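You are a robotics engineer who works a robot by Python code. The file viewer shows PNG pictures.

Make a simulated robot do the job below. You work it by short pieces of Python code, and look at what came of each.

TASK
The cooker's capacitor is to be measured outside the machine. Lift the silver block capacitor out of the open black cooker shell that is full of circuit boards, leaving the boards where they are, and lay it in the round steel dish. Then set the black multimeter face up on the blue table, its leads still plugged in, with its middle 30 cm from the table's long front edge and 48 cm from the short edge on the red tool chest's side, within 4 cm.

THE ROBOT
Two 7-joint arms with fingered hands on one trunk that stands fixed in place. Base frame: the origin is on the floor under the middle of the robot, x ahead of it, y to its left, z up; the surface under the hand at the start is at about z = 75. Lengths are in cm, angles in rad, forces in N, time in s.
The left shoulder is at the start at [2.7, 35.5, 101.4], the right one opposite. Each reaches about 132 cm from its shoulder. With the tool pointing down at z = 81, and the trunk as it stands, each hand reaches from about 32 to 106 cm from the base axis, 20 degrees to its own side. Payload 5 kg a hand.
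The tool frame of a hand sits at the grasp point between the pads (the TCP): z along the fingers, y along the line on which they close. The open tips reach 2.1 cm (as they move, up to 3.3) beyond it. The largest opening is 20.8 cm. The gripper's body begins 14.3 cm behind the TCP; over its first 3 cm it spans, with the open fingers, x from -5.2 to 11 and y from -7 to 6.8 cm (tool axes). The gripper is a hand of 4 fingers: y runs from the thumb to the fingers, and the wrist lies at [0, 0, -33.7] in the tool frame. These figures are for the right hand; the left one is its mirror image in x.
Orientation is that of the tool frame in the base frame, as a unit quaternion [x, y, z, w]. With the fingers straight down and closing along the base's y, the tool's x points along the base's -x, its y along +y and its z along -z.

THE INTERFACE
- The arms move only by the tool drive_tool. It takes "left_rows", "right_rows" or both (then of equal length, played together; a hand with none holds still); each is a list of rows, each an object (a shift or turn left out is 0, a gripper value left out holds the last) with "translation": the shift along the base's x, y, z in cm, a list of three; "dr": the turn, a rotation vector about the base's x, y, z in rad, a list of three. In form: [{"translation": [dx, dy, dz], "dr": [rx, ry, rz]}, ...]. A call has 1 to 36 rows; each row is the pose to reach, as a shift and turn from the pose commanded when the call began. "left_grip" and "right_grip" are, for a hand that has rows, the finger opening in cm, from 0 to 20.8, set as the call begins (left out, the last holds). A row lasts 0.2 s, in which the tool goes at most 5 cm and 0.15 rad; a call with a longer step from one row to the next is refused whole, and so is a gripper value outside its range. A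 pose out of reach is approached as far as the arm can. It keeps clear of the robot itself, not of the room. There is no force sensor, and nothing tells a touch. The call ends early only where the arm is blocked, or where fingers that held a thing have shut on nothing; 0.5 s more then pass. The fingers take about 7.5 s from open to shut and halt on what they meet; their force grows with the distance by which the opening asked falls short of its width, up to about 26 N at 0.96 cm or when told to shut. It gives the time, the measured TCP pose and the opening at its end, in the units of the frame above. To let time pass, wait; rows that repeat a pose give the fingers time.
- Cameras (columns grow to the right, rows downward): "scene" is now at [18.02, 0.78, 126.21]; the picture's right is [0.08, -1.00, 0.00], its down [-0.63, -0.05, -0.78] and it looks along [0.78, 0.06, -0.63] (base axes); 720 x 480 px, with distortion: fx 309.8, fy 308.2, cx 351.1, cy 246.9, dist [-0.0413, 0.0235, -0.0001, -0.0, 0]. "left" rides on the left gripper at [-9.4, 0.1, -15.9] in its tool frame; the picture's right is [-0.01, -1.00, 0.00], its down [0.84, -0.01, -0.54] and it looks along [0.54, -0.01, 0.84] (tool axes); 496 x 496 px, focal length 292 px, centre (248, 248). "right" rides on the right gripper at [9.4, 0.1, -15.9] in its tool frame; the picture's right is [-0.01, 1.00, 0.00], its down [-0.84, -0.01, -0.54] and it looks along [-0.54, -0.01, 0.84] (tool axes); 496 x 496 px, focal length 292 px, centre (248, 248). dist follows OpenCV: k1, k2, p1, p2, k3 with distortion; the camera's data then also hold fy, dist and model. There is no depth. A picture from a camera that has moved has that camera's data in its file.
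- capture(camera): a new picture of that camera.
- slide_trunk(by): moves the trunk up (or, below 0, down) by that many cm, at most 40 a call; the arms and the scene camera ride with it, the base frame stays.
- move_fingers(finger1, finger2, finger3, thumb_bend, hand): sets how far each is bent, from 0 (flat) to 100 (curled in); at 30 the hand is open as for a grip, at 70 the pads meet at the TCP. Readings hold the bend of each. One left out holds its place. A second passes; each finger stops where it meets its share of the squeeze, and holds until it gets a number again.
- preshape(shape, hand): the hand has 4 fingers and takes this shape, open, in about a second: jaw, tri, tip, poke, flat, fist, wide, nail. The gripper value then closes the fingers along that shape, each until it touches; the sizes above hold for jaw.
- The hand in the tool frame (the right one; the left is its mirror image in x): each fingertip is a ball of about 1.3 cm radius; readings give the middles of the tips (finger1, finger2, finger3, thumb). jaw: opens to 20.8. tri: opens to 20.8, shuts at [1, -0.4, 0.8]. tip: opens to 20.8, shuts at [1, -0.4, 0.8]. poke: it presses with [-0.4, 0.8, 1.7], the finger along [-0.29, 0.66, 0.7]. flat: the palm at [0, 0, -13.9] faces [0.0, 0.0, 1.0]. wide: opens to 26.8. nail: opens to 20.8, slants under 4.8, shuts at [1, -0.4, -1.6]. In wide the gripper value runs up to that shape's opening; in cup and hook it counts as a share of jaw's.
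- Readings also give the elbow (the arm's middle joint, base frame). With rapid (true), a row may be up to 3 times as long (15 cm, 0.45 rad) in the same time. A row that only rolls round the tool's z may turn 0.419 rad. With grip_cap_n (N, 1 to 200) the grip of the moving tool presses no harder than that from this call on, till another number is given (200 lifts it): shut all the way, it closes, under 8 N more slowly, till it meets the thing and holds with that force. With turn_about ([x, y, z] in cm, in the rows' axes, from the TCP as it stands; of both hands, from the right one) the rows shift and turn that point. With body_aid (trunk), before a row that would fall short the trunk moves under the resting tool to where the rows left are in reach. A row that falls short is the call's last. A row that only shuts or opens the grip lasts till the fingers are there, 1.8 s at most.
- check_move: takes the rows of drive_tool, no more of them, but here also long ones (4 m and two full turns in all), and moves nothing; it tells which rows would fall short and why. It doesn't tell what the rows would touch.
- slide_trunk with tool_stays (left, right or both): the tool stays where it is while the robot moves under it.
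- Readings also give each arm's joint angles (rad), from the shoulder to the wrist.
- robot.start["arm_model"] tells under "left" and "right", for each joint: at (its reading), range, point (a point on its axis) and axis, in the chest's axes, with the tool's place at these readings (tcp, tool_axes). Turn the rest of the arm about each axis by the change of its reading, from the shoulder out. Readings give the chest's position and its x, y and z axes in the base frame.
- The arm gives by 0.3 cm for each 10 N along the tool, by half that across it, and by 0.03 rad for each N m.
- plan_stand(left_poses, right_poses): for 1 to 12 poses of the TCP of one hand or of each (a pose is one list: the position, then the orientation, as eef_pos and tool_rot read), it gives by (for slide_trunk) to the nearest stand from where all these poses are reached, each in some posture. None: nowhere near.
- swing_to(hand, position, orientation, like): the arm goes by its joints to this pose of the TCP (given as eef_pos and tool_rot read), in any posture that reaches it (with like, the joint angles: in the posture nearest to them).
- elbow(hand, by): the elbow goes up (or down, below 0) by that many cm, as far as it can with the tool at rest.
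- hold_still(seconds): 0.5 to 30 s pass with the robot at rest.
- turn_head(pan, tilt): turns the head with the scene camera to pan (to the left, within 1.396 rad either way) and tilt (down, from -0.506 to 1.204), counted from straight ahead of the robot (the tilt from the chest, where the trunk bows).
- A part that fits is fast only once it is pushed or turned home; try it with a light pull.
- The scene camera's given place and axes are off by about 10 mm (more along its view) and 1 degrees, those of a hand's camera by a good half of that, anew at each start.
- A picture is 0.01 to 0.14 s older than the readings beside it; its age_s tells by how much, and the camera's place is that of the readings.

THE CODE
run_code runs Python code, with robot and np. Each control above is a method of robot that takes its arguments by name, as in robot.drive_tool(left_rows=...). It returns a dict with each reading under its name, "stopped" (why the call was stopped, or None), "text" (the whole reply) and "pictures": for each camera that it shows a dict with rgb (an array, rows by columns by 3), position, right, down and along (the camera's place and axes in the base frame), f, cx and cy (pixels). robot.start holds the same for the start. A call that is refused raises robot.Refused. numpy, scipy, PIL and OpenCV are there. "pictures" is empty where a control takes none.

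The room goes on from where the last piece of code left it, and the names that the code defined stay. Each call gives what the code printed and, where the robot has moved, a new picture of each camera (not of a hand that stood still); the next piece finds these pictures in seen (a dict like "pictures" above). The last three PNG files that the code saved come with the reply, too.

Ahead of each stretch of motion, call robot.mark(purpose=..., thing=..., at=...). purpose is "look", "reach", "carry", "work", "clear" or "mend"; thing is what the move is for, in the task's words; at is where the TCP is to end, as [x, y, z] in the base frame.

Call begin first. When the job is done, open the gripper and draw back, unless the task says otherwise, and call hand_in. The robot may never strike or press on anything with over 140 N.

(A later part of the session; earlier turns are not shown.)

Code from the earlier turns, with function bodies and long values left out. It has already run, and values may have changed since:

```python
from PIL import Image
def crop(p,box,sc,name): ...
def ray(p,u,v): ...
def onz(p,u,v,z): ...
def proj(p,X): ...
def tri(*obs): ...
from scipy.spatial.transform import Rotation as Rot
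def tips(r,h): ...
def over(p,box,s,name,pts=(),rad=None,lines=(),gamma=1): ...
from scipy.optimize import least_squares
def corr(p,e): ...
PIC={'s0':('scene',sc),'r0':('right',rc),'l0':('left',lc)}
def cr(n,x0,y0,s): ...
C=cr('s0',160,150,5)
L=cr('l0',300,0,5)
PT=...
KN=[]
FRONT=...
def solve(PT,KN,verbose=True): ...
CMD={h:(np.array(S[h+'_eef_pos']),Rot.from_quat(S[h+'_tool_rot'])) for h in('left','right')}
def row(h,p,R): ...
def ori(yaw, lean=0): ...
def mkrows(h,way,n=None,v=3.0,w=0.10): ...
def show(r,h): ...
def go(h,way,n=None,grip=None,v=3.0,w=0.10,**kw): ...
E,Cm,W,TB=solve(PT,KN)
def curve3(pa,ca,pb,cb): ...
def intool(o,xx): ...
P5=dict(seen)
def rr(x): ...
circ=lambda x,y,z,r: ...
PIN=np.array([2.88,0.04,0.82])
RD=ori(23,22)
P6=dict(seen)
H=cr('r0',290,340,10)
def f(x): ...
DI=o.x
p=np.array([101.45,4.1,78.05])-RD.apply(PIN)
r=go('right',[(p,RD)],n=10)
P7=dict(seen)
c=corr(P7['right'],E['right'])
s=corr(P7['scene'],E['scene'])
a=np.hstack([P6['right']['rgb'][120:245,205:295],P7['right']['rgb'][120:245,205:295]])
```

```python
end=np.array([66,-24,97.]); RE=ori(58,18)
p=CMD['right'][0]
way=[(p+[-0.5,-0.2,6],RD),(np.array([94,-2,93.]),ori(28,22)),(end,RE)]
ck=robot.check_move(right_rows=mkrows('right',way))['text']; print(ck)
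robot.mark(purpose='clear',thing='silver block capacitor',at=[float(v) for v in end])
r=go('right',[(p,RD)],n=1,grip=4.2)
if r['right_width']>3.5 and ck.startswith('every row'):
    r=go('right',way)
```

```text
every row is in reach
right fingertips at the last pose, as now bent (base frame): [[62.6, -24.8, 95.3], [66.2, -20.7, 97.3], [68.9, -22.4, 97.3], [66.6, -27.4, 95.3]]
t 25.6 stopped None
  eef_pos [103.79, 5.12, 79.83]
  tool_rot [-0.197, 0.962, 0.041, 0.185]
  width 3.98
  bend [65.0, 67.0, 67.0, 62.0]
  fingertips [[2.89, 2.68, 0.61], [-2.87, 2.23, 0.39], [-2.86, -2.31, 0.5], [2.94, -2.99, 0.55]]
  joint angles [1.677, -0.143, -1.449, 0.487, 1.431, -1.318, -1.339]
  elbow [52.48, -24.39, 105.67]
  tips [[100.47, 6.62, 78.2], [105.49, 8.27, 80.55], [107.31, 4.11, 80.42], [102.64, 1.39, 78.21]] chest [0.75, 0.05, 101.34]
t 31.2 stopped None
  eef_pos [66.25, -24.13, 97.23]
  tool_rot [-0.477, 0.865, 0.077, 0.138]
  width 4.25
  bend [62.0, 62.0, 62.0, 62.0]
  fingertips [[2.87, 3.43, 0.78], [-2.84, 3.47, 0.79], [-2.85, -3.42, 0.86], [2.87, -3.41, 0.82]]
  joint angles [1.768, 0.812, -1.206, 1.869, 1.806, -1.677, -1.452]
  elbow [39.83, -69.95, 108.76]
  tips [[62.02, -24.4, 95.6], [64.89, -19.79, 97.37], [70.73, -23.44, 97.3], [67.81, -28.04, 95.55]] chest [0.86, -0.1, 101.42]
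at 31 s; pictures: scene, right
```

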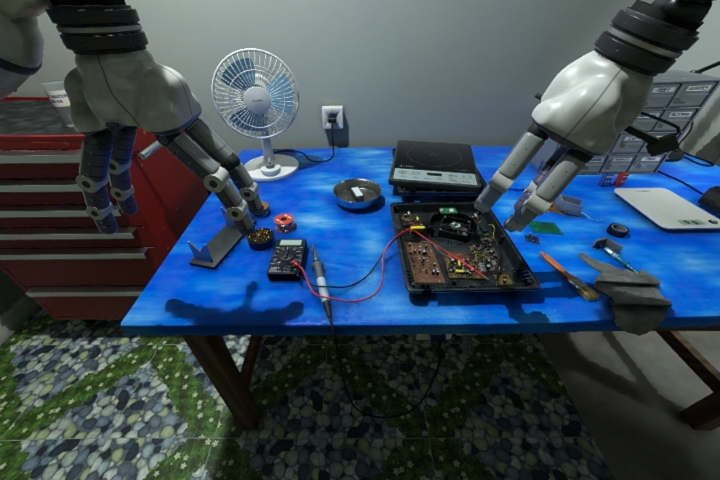

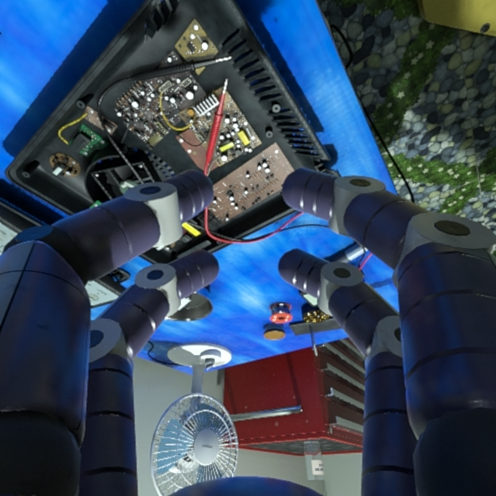

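```python
r8=r;P8=dict(seen)
robot.mark(purpose='reach',thing='black multimeter',at=[72.5,19.3,77.7])
RM=ori(2.5,0)
r=go('left',[([72.5,19.4,86],RM)],n=22,grip=8.6)
```

```text
t 35.8 stopped None
  eef_pos [72.64, 19.56, 86.11]
  tool_rot [-0.023, 1.0, 0.001, -0.002]
  width 8.46
  bend [54.0, 54.0, 54.0, 54.0]
  fingertips [[-2.91, 5.47, 0.94], [2.95, 5.56, 0.89], [2.85, -5.54, 0.94], [-2.93, -5.43, 0.79]]
  joint angles [1.862, 0.538, -1.583, 1.588, -1.339, 1.693, -0.461]
  elbow [46.92, 58.52, 113.31]
  tips [[75.29, 25.16, 85.17], [69.43, 24.98, 85.24], [70.04, 13.9, 85.17], [75.81, 14.27, 85.3]] chest [0.78, 0.06, 101.58]
at 36 s; pictures: scene, left
```

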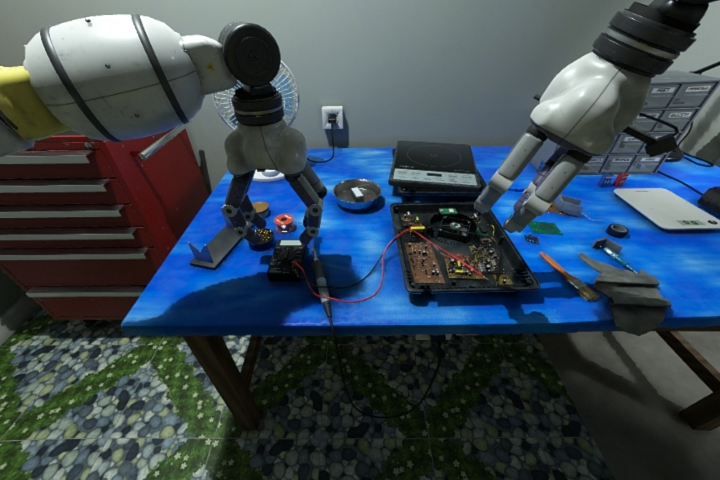

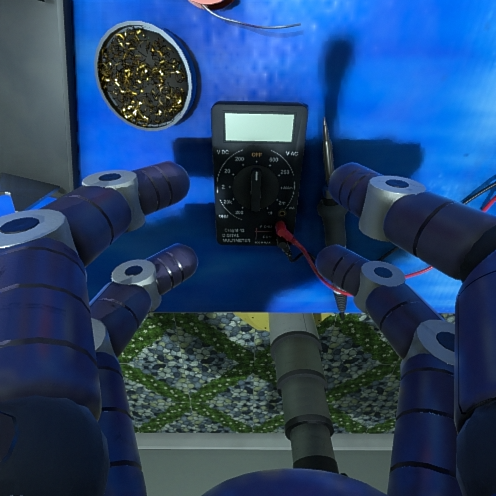

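```python
r9=r;P9=dict(seen);PIC['l9']=('left',P9['left']);PIC['s9']=('scene',P9['scene']);PIC['r8']=('right',P8['right'])
c=corr(P9['left'],E['left'])
over(c,(140,85,390,325),5,'a.png',list(tips(r9,'left')),1.3,gamma=.55)
over(c,(80,0,360,140),4,'b.png',gamma=.6)
over(corr(P9['scene'],E['scene']),(210,180,400,330),6,'c.png',list(tips(r9,'left')),1.3,gamma=.6)
```

```text
at 36 s; pictures: a.png, b.png, c.png
```

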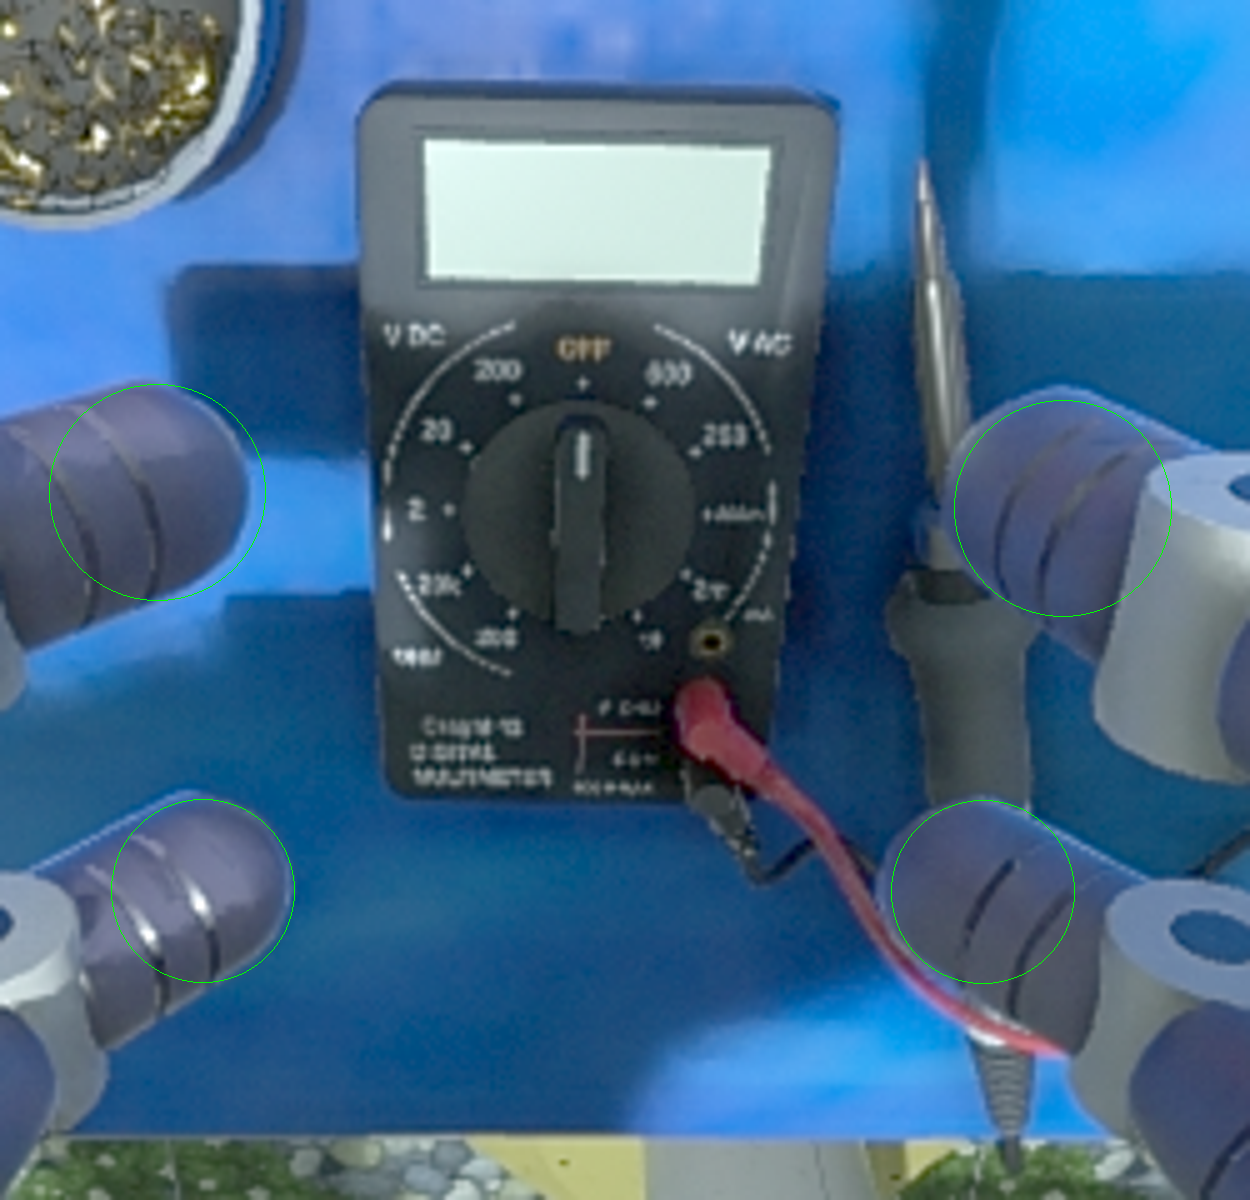

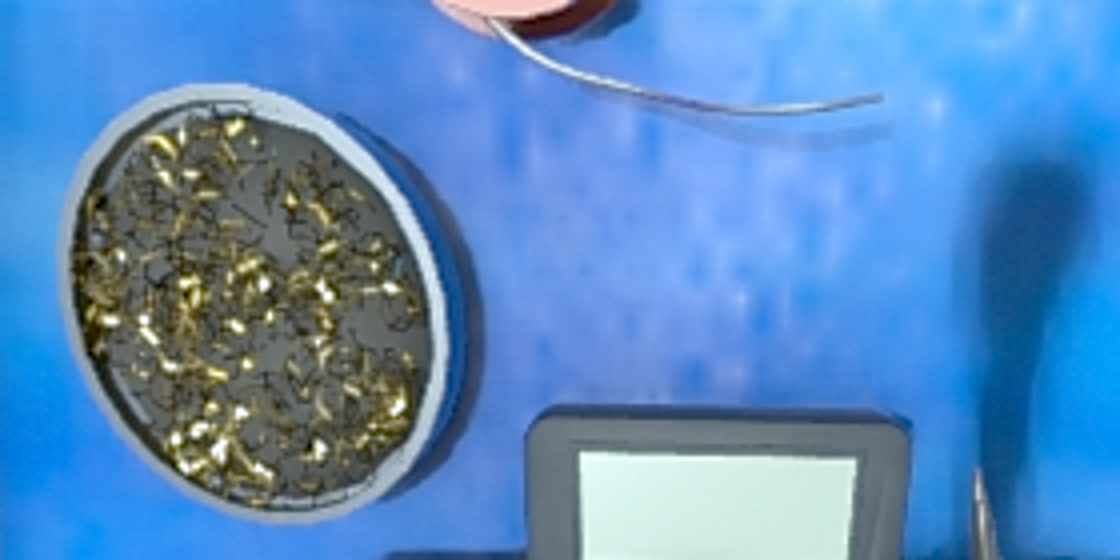

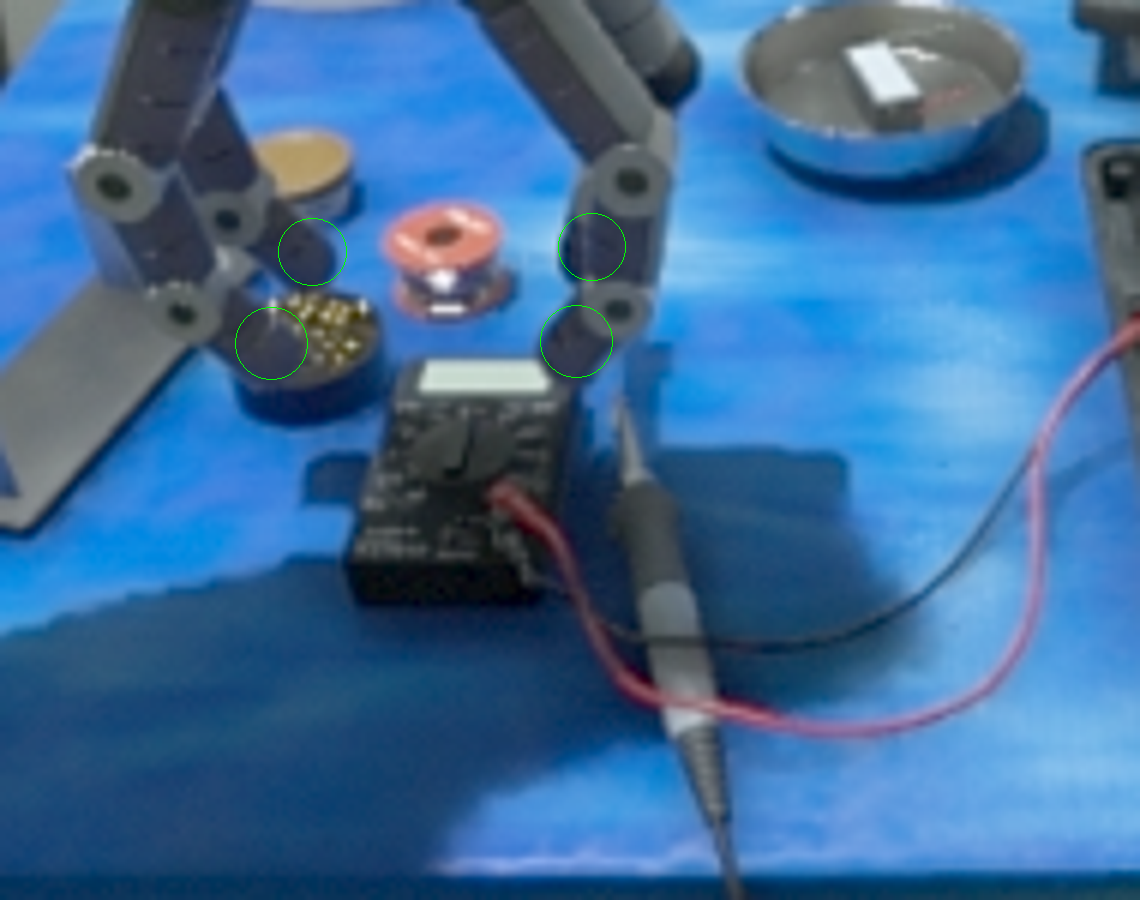

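```python
M=cr('l9',140,85,5); S9=cr('s9',210,180,6); M2=cr('l9',80,0,4)
PT['dish_c']=[('s0',325+515/16-.5,170+457/16-.5),H(476,357)]
PT['stand1']=PT['stand1'][:2]
PT['jack']=[L(495,260),M(710,641)]
PT['dot2']=[L(285,115),M(449,510)]
PT['dot200']=[L(323,234),M(513,613)]
PT['dot250']=[L(515,41),M(696,451)]
PT['cross']=[L(361,373),M(581,733)]
PT['lcd1']=[M(424,140),C(605,450),S9(425,361)]
PT['lcd2']=[M(772,148),C(711,451)]
PT['lcd3']=[M(759,285),C(709,477),S9(549,392)]
PT['lcd4']=[M(429,277),C(598,477),S9(417,392)]
PT['irontip']=[M(922,158),C(762,470)]
PT['iron_b'].append(M(1000,1043))
PT['iron_c']=[L(707,185),M(945,572)]
PT['redtail']=[L(556,415),M(782,790),C(706,590)]
PT['blktail']=[L(503,520),M(760,880)]
T9=tips(r9,'left')
for X,o in zip(T9,[M(144,490),M(198,884),M(975,888),M(1054,500)]): KN.append((X,o,1.2))
for X,o in zip(T9,[S9(304,253),S9(268,343),S9(574,343),S9(589,250)]): KN.append((X,o,1.5))
FRONT+=[M(60,1134),M(600,1136),M(1100,1138)]
E,Cm,W,TB=solve(PT,KN)
c=Cm['l9']; zt=W['jack'][2]
print('meter edges')
for q in[(358,130),(388,770),(836,125),(770,740),(400,94),(800,103),(410,799),(680,802)]: print(q,onz(c,*M(*q)[1:],zt-.1))
z,cx,cy,a=TB
ex=np.array([np.cos(a),np.sin(a)]);ey=np.array([np.sin(a),-np.cos(a)]); TG=np.array([cx,cy])+30*ex+48*ey
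print('target',TG)
for q in[(886,620),(1040,620),(925,740),(1027,740)]: print('collar',onz(c,*M(*q)[1:],76.2))
for q in[(58,270),(445,320),(215,83),(290,523),(400,475)]: print('tin',onz(c,*M2(*q)[1:],77.5))
```

```text
cost 35.95749636792771 302 148
{'scene': array([ 0.713,  0.211, -0.061, -0.017,  0.004,  0.028]), 'right': array([ 0.046, -0.03 , -0.257,  0.001,  0.006, -0.001]), 'left': array([-0.523,  0.545, -0.043,  0.005, -0.004,  0.   ])}
table [74.598 52.494 50.945  0.055] [0.15  0.183 0.223 0.003]
cap_fl [ 80.07 -18.05  77.67] [0.09 0.12 0.16] [0.6, 0.4, 0.1]
cap_fr [ 79.3  -23.65  77.64] [0.08 0.11 0.18] [0.8, 0.5, 0.0]
cap_nr [ 76.76 -23.37  77.68] [0.08 0.1  0.16] [0.4, 0.3, 0.2]
cap_nl [ 77.41 -17.76  77.73] [0.08 0.11 0.15] [0.5, 0.3, 0.1]
brown_nl [ 65.9  -10.07  76.29] [0.32 0.11 0.48] [0.4, 0.3]
brown_nr [ 66.45 -16.83  75.71] [0.09 0.09 0.13] [0.4, 0.5, 0.2]
yel [ 68.77 -20.23  77.03] [0.08 0.09 0.13] [0.2, 0.2, 0.1]
hub [ 86.15 -22.52  77.48] [0.11 0.12 0.18] [0.1, 0.4, 0.2]
ptip [ 66.97 -26.36  76.46] [0.1  0.09 0.15] [0.3, 0.7, 0.2]
green [ 91.89 -22.42  78.57] [0.16 0.13 0.19] [0.2, 0.5, 0.2]
post_r [ 64.93 -33.64  78.66] [0.4  0.35 0.59] [0.3, 0.2]
post_l [63.44 -9.15 78.31] [0.26 0.1  0.41] [0.3, 0.2]
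dish_c [102.01   4.33  76.11] [0.99 0.29 0.66] [0.8, 0.4]
iron_a [66.16 10.86 76.49] [0.14 0.11 0.19] [0.6, 0.9, 1.4]
iron_b [59.64  8.92 76.28] [0.12 0.12 0.15] [0.1, 0.6, 0.6]
met_nl [66.24 22.85 77.41] [0.12 0.1  0.22] [0.1, 0.0]
redplug [68.88 17.05 78.85] [0.11 0.14 0.27] [0.9, 0.3]
stand1 [71.75 42.56 81.67] [0.16 0.13 0.29] [0.2, 0.1]
stand2 [70.78 38.01 81.83] [0.14 0.1  0.28] [0.7, 0.2]
stand3 [69.43 37.13 75.79] [0.16 0.11 0.3 ] [0.4, 0.2]
yel2 [ 71.07 -20.43  77.33] [0.08 0.09 0.14] [0.4, 0.2, 0.2]
c1 [ 72.31 -19.23  77.26] [0.08 0.1  0.14] [0.2, 0.2, 0.3]
c2 [ 68.94 -15.31  76.79] [0.08 0.09 0.13] [0.4, 0.2, 0.2]
c3 [ 75.84 -13.13  76.9 ] [0.09 0.11 0.15] [0.4, 0.4, 0.5]
fan1 [ 82.13 -24.34  77.47] [0.1  0.12 0.2 ] [0.1, 0.0]
fan2 [ 88.1  -26.49  77.42] [0.16 0.13 0.24] [0.3, 0.1]
fan3 [ 90.24 -20.53  77.45] [0.16 0.14 0.21] [0.0, 0.0]
spool [87.49 23.95 77.63] [0.2  0.24 0.21] [0.4, 0.3]
guard [ 69.98 -23.91  76.46] [0.08 0.1  0.16] [0.3, 0.1]
jack [70.13 17.04 77.71] [0.11 0.08 0.2 ] [0.2, 0.2]
dot2 [72.37 21.92 77.69] [0.11 0.07 0.19] [0.0, 0.0]
dot200 [70.46 20.7  77.68] [0.11 0.07 0.19] [0.2, 0.1]
dot250 [73.66 17.71 77.65] [0.1  0.08 0.21] [0.2, 0.2]
cross [68.03 19.28 77.68] [0.12 0.08 0.19] [0.1, 0.1]
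lcd1 [78.26 22.49 77.55] [0.08 0.07 0.19] [0.3, 0.4, 0.6]
lcd2 [78.47 17.09 77.48] [0.08 0.07 0.23] [0.1, 0.3]
lcd3 [76.42 16.99 77.45] [0.08 0.07 0.17] [0.1, 0.4, 0.2]
lcd4 [76.22 22.38 77.48] [0.08 0.07 0.18] [0.3, 0.4, 0.5]
irontip [78.33 14.5  76.44] [0.08 0.09 0.23] [0.1, 0.6]
iron_c [71.56 12.86 77.22] [0.11 0.1  0.22] [0.1, 0.1]
redtail [67.42 15.29 78.38] [0.1  0.12 0.15] [1.3, 1.2, 0.3]
blktail [65.33 15.57 78.35] [0.13 0.11 0.21] [0.6, 0.5]
meter edges
(358, 130) [78.356 23.482 77.61 ]
(388, 770) [66.936 22.987 77.61 ]
(836, 125) [78.87  16.175 77.61 ]
(770, 740) [68.076 15.629 77.61 ]
(400, 94) [78.894 22.842 77.61 ]
(800, 103) [79.139 16.772 77.61 ]
(410, 799) [66.294 22.55  77.61 ]
(680, 802) [66.563 17.205 77.61 ]
target [85.099  4.675]
collar [70.09  13.477 76.2  ]
collar [70.276 10.5   76.2  ]
collar [67.492 12.186 76.2  ]
collar [67.623 10.115 76.2  ]
tin [80.692 31.889 77.5  ]
tin [80.329 24.967 77.5  ]
tin [83.554 28.659 77.5  ]
tin [76.613 28.219 77.5  ]
tin [77.637 25.966 77.5  ]
at 36 s; pictures: none, as the robot has not moved
```

```python
MC=np.array([72.7,19.58]); ma=np.radians(2.6)
def rect(c,a,z,l=6.32,w=3.67):
    u=np.array([np.cos(a),np.sin(a)]);v=np.array([-u[1],u[0]])
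    return [np.r_[c+i*l*u+j*w*v,z] for i,j in[(1,1),(1,-1),(-1,-1),(-1,1),(1,1)]]
RM=ori(-92.4,0)
off=np.array(r9['left_eef_pos'])-CMD['left'][0]; print(off)
g=np.array([72.66,20.39,77.75])
way=[(g+[0,0,4.5]-off,RM)]
rows=mkrows('left',way,n=18)
ck=robot.check_move(left_rows=rows+[row('left',p,RM) for p in(g,g+[0,0,8],[84,5.5,85.7],[84,5.5,77.7])])['text']; print(ck)
if ck.startswith('every row'):
    robot.mark(purpose='reach',thing='black multimeter',at=[float(v) for v in g])
    r=go('left',way,n=18,grip=14.5)
```

```text
[0.14 0.16 0.11]
every row is in reach
left fingertips at the last pose, as now bent (base frame): [[89.4, 2.4, 76.8], [89.7, 8.2, 76.8], [78.7, 8.7, 76.8], [78.5, 2.9, 76.9]]
t 39.9 stopped None
  eef_pos [72.63, 20.28, 82.0]
  tool_rot [0.722, 0.692, -0.001, 0.0]
  width 14.27
  bend [42.0, 42.0, 42.0, 43.0]
  fingertips [[-2.86, 8.44, 0.87], [2.88, 8.51, 0.91], [2.84, -8.55, 0.94], [-2.85, -8.51, 0.72]]
  joint angles [1.759, 0.56, -1.508, 1.621, -1.426, 1.712, -2.108]
  elbow [47.57, 59.31, 108.56]
  tips [[80.94, 17.06, 81.12], [81.25, 22.8, 81.07], [64.21, 23.48, 81.07], [64.01, 17.79, 81.3]] chest [0.73, 0.0, 101.43]
at 40 s; pictures: scene, left
```

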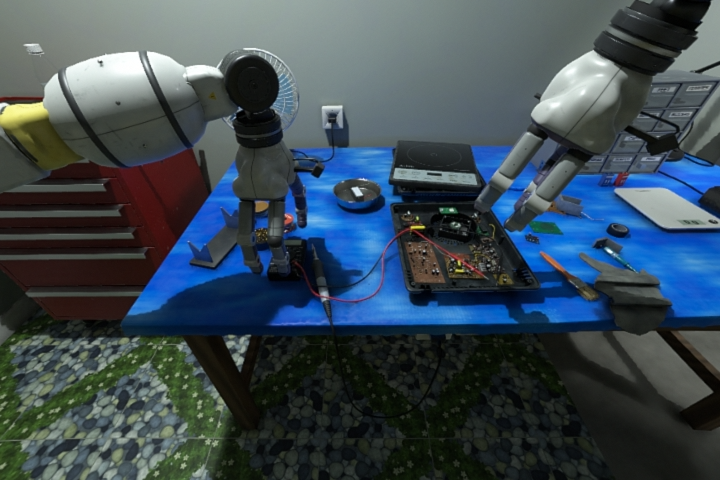

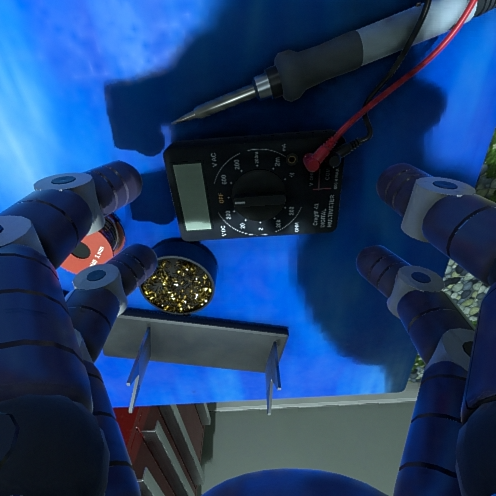

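```python
r10=r;P10=dict(seen);PIC['l10']=('left',P10['left'])
c=corr(P10['left'],E['left'])
T=tips(r10,'left')
over(c,(100,80,430,300),4,'a.png',list(T-[0,0,4.25])+list(T),1.3,lines=[rect(MC,ma,77.55),rect(MC,ma,74.8)[1:3]],gamma=.45)
over(c,(270,90,400,250),7,'b.png',gamma=.4)
over(c,(150,110,280,250),7,'c.png',gamma=.4)
```

```text
at 40 s; pictures: a.png, b.png, c.png
```

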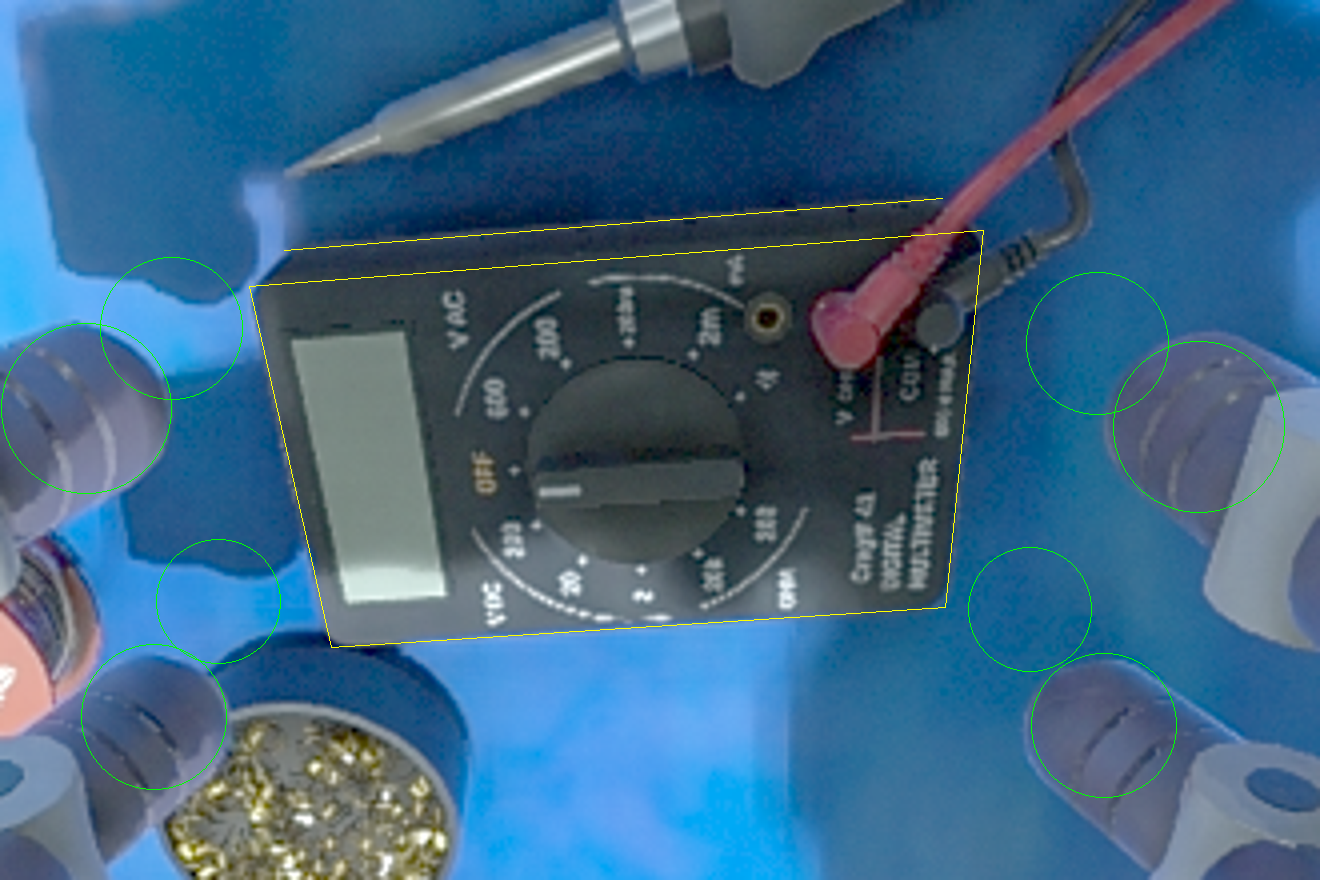

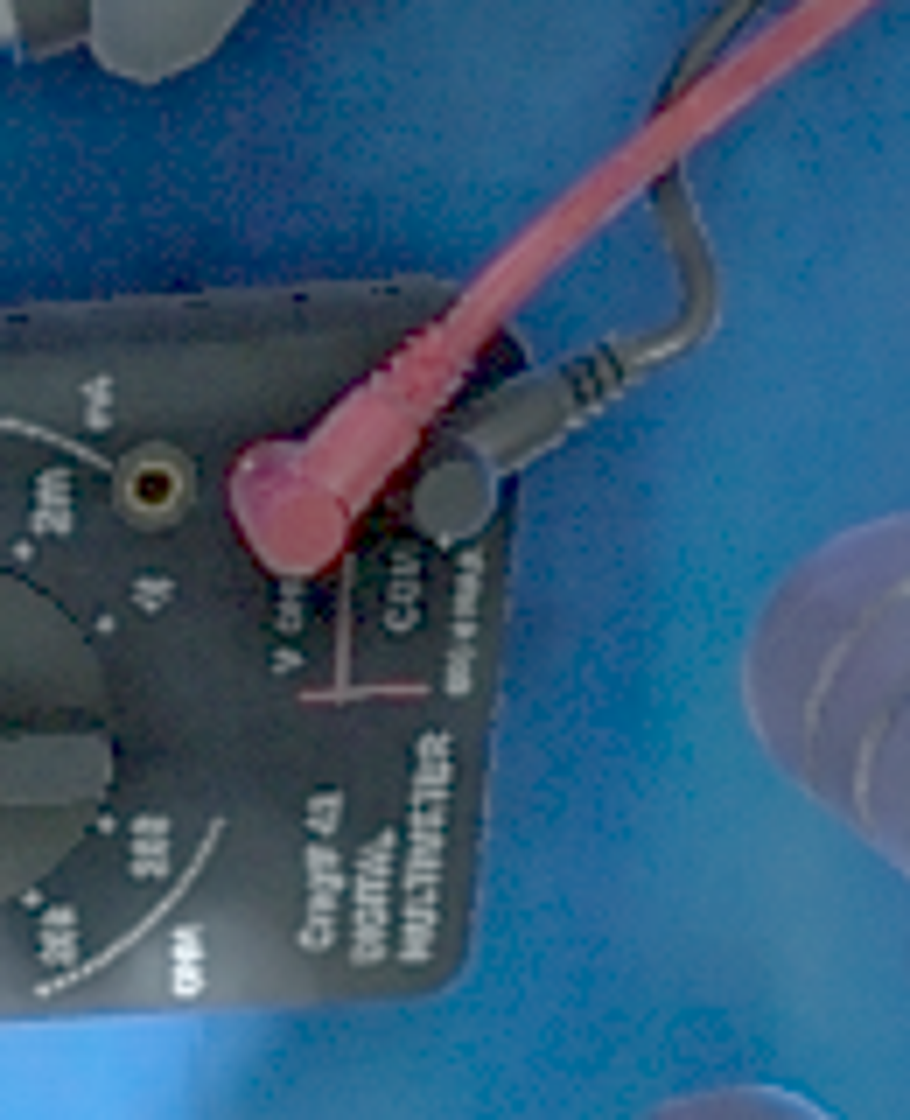

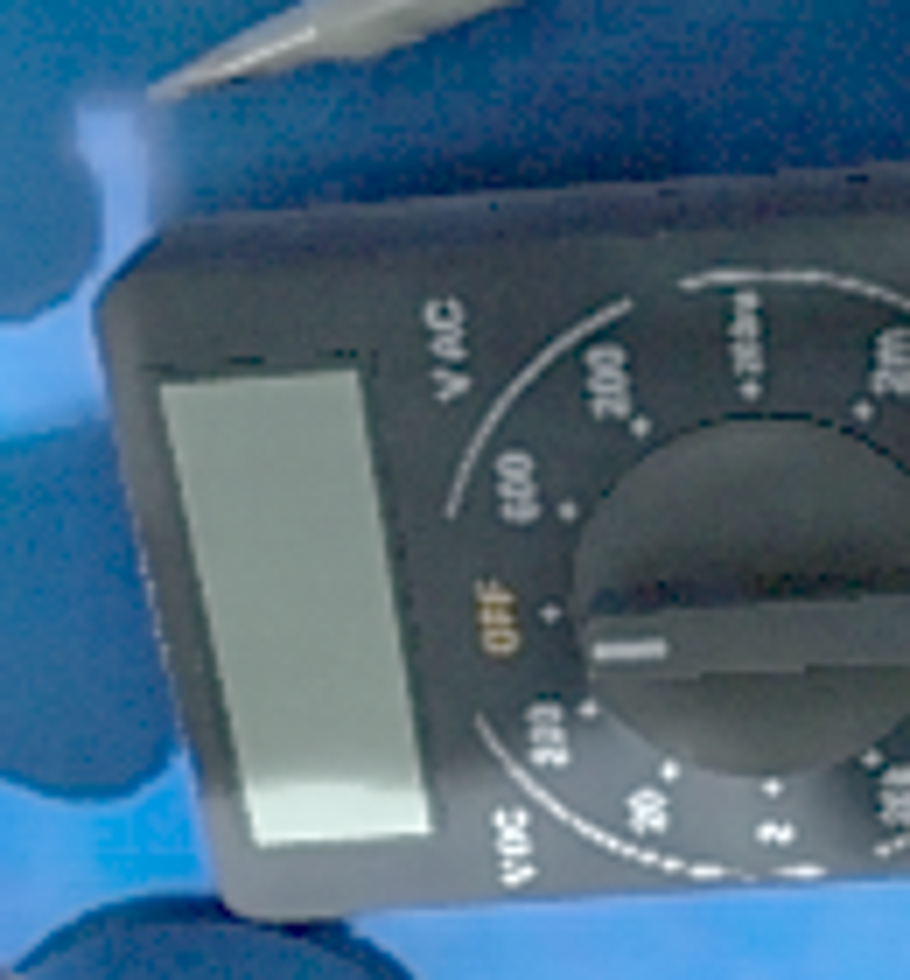

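```python
pg=CMD['left'][0]+[0.08,0,-4.35]
r=go('left',[(pg,RM)],n=7)
if r['stopped'] is None and r['left_eef_pos'][2]<78.0:
    r=go('left',[(pg,RM)],n=1,grip=11.4,grip_cap_n=20)
```

```text
t 41.6 stopped None
  eef_pos [72.71, 20.37, 77.72]
  tool_rot [0.721, 0.693, 0.0, -0.001]
  width 14.27
  bend [42.0, 42.0, 42.0, 43.0]
  fingertips [[-2.86, 8.44, 0.87], [2.88, 8.51, 0.91], [2.84, -8.55, 0.94], [-2.85, -8.51, 0.72]]
  joint angles [1.714, 0.569, -1.525, 1.642, -1.466, 1.672, -2.101]
  elbow [47.4, 59.85, 106.75]
  tips [[81.03, 17.18, 76.83], [81.33, 22.91, 76.8], [64.28, 23.55, 76.8], [64.09, 17.86, 77.01]] chest [0.74, 0.03, 101.43]
t 43.1 stopped None
  eef_pos [72.69, 20.35, 77.73]
  tool_rot [0.721, 0.693, -0.002, -0.001]
  width 11.52
  bend [48.0, 51.0, 52.0, 45.0]
  fingertips [[-2.88, 6.85, 0.74], [2.97, 6.27, 0.85], [2.8, -5.85, 0.81], [-3.08, -8.0, 0.79]]
  joint angles [1.714, 0.569, -1.525, 1.641, -1.464, 1.672, -2.103]
  elbow [47.18, 59.93, 106.55]
  tips [[79.42, 17.2, 76.97], [79.07, 23.07, 76.85], [66.95, 23.38, 76.94], [64.57, 17.59, 76.98]] chest [0.73, 0.02, 101.43]
at 43 s; pictures: scene, left
```

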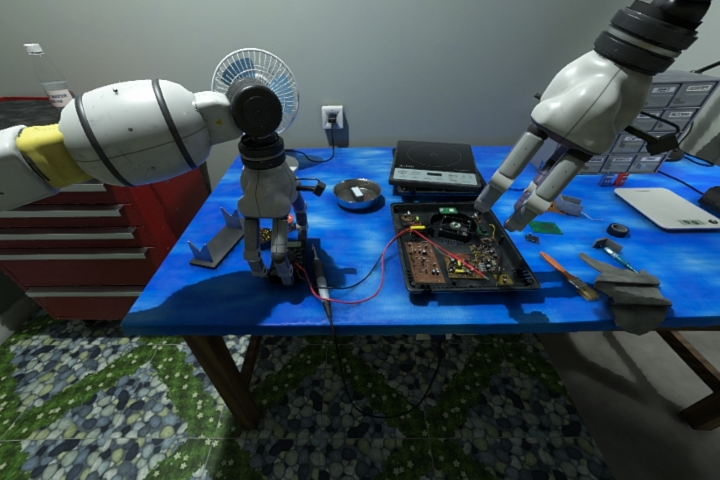

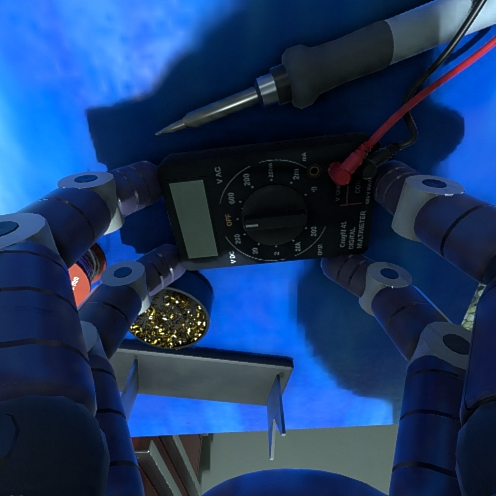

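```python
r11=r;P11=dict(seen)
c=corr(P11['left'],E['left'])
T=tips(r11,'left')
over(c,(100,100,430,320),4,'a.png',list(T),1.3,lines=[rect(MC,ma,77.55),rect(MC,ma,74.8)[1:3]],gamma=.45)
over(corr(P11['scene'],E['scene']),(225,200,345,310),9,'b.png',list(T),1.3,lines=[rect(MC,ma,77.55)],gamma=.5)
cp=robot.capture(camera='right'); pr=cp['pictures']['right']
over(corr(pr,E['right']),(250,220,410,360),7,'c.png',gamma=.5)
```

```text
at 43 s; pictures: a.png, b.png, c.png
```

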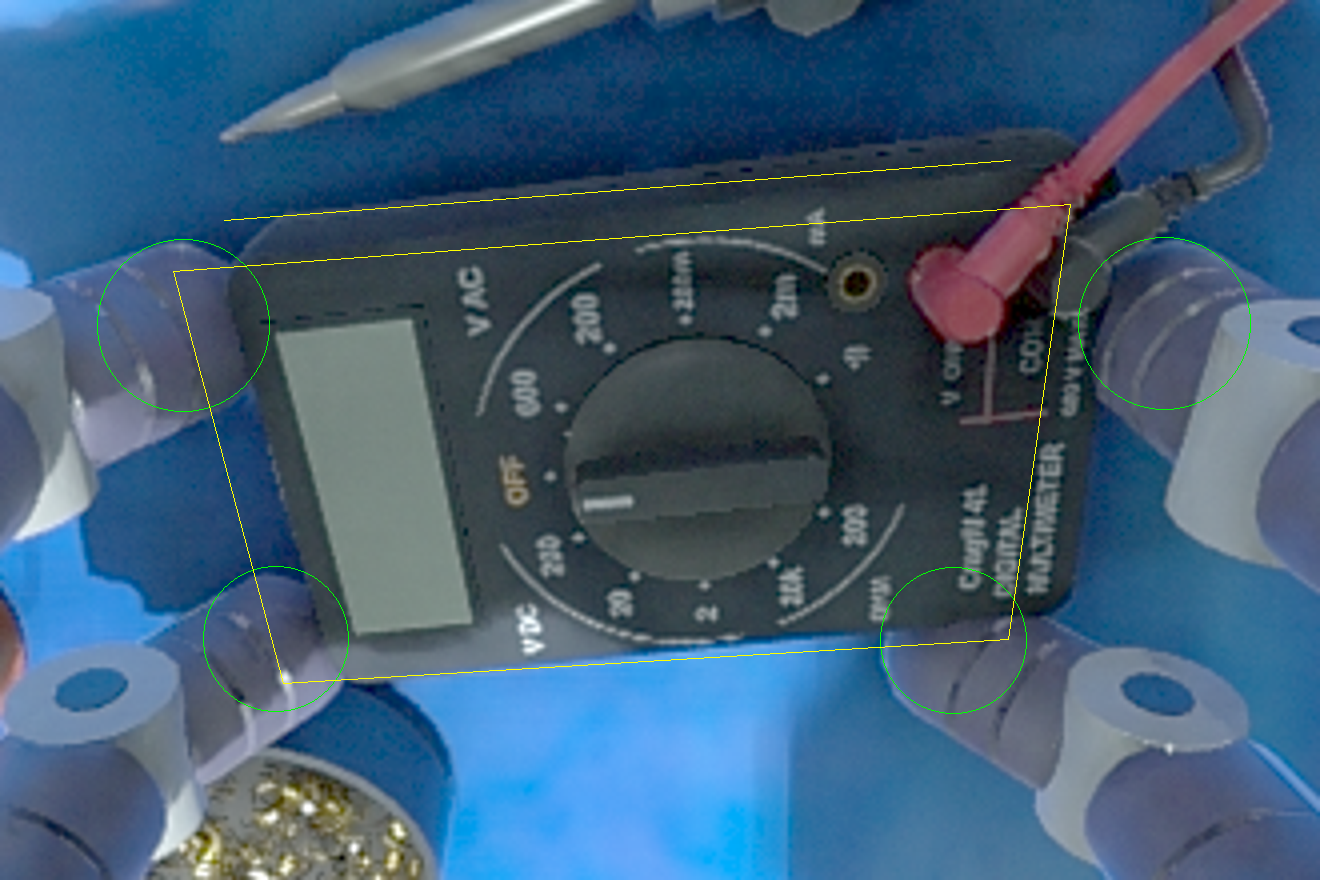

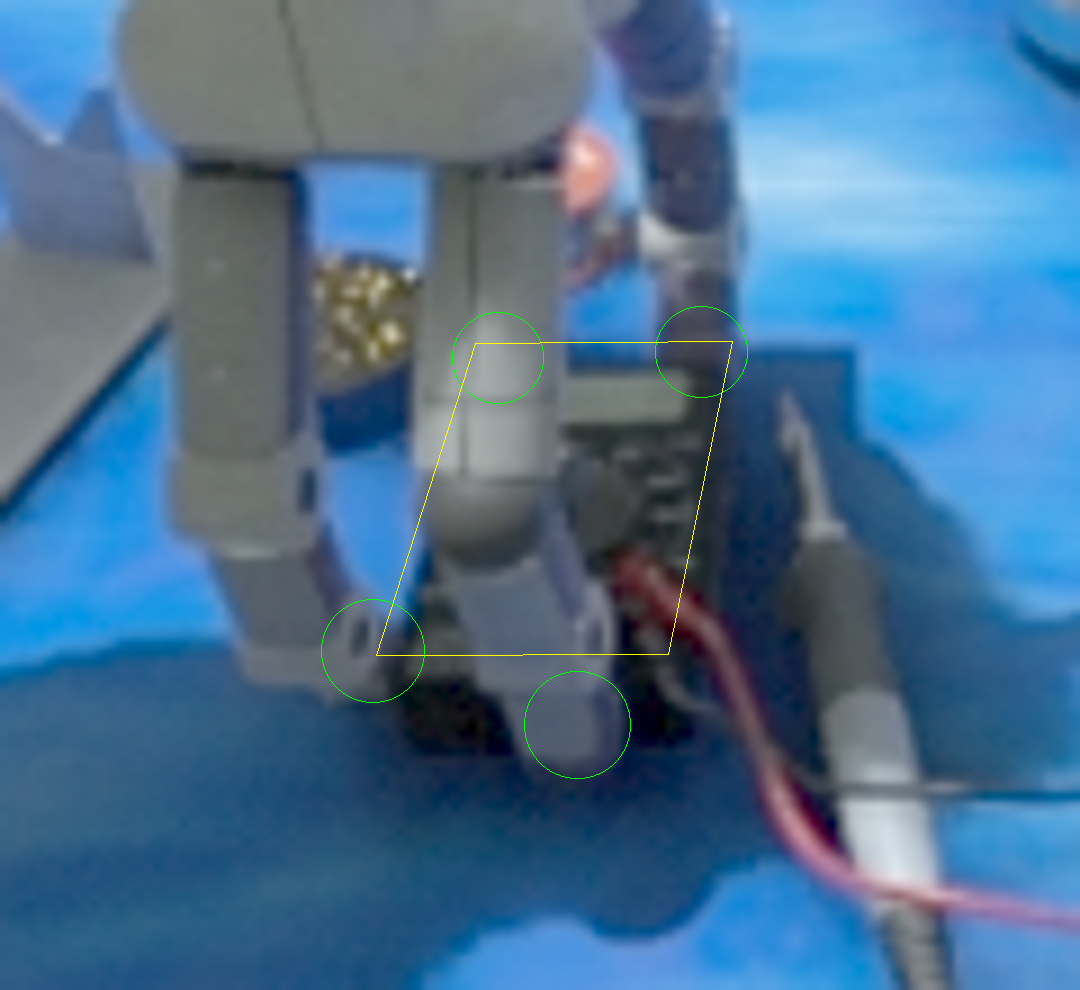

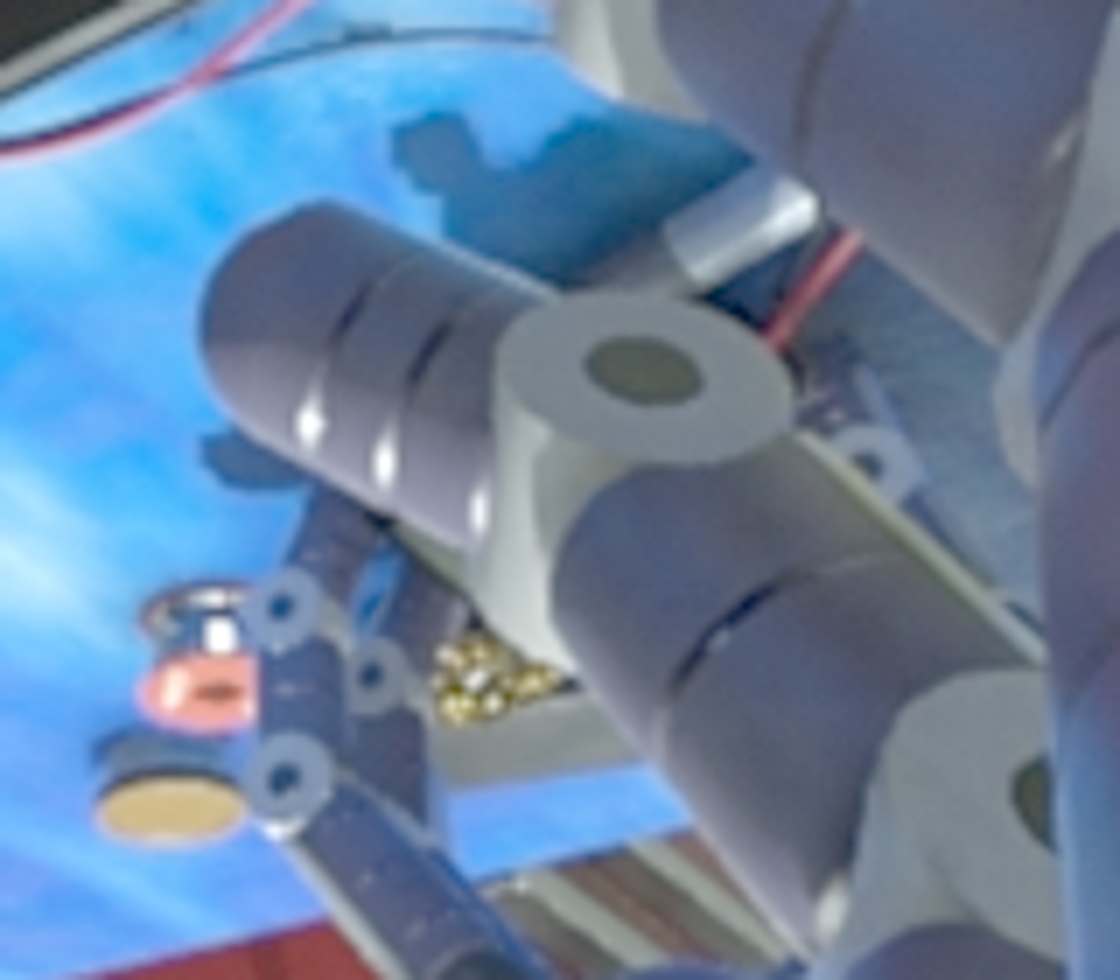

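```python
N=cr('l10',100,80,4); c10=corr(P10['left'],E['left'])
F10={'lcd2':(291,340),'lcd3':(406,331),'lcd4':(446,596),'lcd1':(345,603),'jack':(767,317),'dot2':(641,569),'dot200':(741,511),'cross':(876,438),'off':(515,470)}
ZT=77.55
Rm0=Rot.from_euler('z',ma); 
LOC={k:Rm0.inv().apply(onz(c10,*N(*v)[1:],ZT)-np.r_[MC,ZT]) for k,v in F10.items()}
def mpose(c,obs,x0):
    ks=list(obs)
    def f(x): return np.ravel([proj(c,Rot.from_euler('xyz',x[3:],degrees=True).apply(LOC[k])+x[:3])-obs[k] for k in ks])
    o=least_squares(f,x0); print('meter pose',o.x.round(2),'rms',np.sqrt(np.mean(o.fun**2)).round(2)); return o.x
N2=cr('x',100,100,4)
O11={k:np.array(N2(*v)[1:]) for k,v in {'lcd2':(277,333),'lcd3':(412,319),'lcd4':(472,622),'lcd1':(355,634),'jack':(857,283),'dot2':(704,585),'dot200':(824,513),'cross':(988,418),'off':(550,476)}.items()}
mp11=mpose(c,O11,[72,19.5,77.5,0,0,3])
robot.mark(purpose='carry',thing='black multimeter',at=[84.6,5.7,77.7])
r=go('left',[(pg+[0,0,8],RM)],n=11)
```

```text
meter pose [71.88 19.35 77.56  0.23  0.02  5.11] rms 0.32
time: 44.8
left_eef_pos: [72.72, 20.33, 83.01]
left_tool_rot: [0.721, 0.693, -0.001, 0.0]
left_width: 11.39
left_shape: jaw
left_bend: [48.0, 48.0, 48.0, 48.0]
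left_fingertips: [[-2.9, 7.03, 0.89], [2.89, 6.85, 0.79], [2.89, -6.94, 0.86], [-2.91, -6.97, 0.79]]
left_joint angles: [1.772, 0.559, -1.506, 1.613, -1.417, 1.719, -2.112]
left_elbow: [47.16, 59.35, 108.94]
right_eef_pos: [66.25, -24.13, 97.23]
right_tool_rot: [-0.478, 0.864, 0.078, 0.137]
right_width: 4.25
right_shape: tip
right_bend: [62.0, 62.0, 62.0, 62.0]
right_fingertips: [[2.87, 3.43, 0.78], [-2.84, 3.47, 0.79], [-2.85, -3.42, 0.86], [2.87, -3.41, 0.82]]
right_joint angles: [1.77, 0.808, -1.204, 1.866, 1.806, -1.681, -1.45]
right_elbow: [39.46, -69.69, 108.74]
left joints allow a turn about the tool's z of: [0.873, -5.411]
trunk travel left (down, up): [-39.1, 23.0]
chest position: [0.8, 0.03, 101.37]
chest axes: [[0.9996, 0.0, -0.0296], [0.0, 1.0, 0.0], [0.0296, 0.0, 0.9996]]
head pan, tilt: [0.08, 0.679]
stopped in row 7 (left hand): the held thing left the tool; the commanded pose is now the measured one
t 44.8 stopped stopped in row 7 (left hand): the held thing left the tool; the commanded pose is now the measured one
  eef_pos [72.72, 20.33, 83.01]
  tool_rot [0.721, 0.693, -0.001, 0.0]
  width 11.39
  bend [48.0, 48.0, 48.0, 48.0]
  fingertips [[-2.9, 7.03, 0.89], [2.89, 6.85, 0.79], [2.89, -6.94, 0.86], [-2.91, -6.97, 0.79]]
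  joint angles [1.772, 0.559, -1.506, 1.613, -1.417, 1.719, -2.112]
  elbow [47.16, 59.35, 108.94]
  tips [[79.63, 17.15, 82.11], [79.68, 22.95, 82.21], [65.9, 23.49, 82.16], [65.64, 17.7, 82.23]] chest [0.8, 0.03, 101.37]
at 45 s; pictures: scene, left
```

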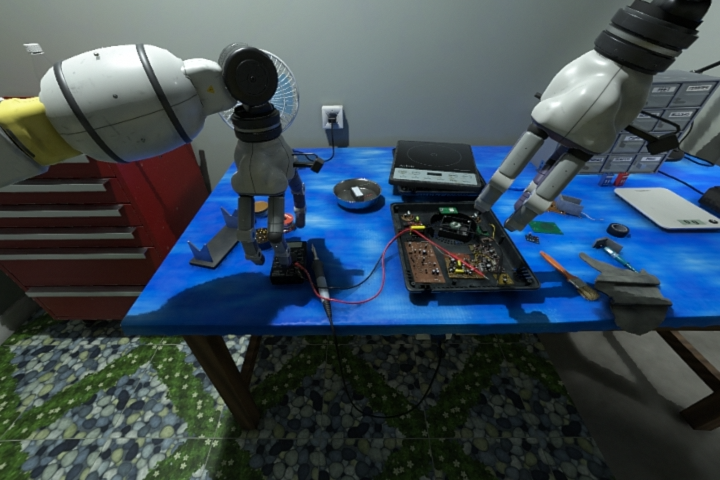

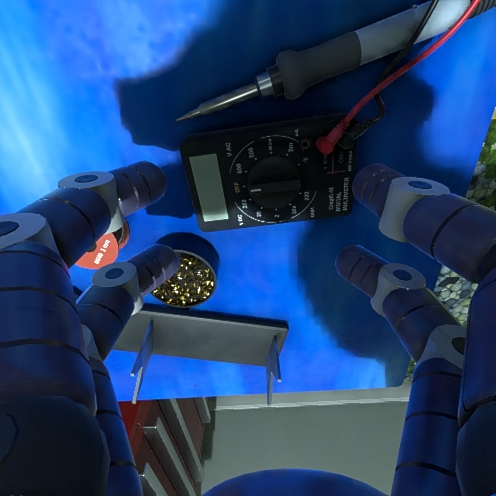

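```python
r12=r;P12=dict(seen)
c=corr(P12['left'],E['left'])
T=tips(r12,'left')
over(c,(100,60,430,290),4,'a.png',list(T),1.3,lines=[rect(MC,ma,77.55),[W['irontip'],W['iron_a']]],gamma=.45)
over(corr(P12['scene'],E['scene']),(225,200,425,340),6,'b.png',lines=[rect(MC,ma,77.55)],gamma=.5)
```

```text
at 45 s; pictures: a.png, b.png
```

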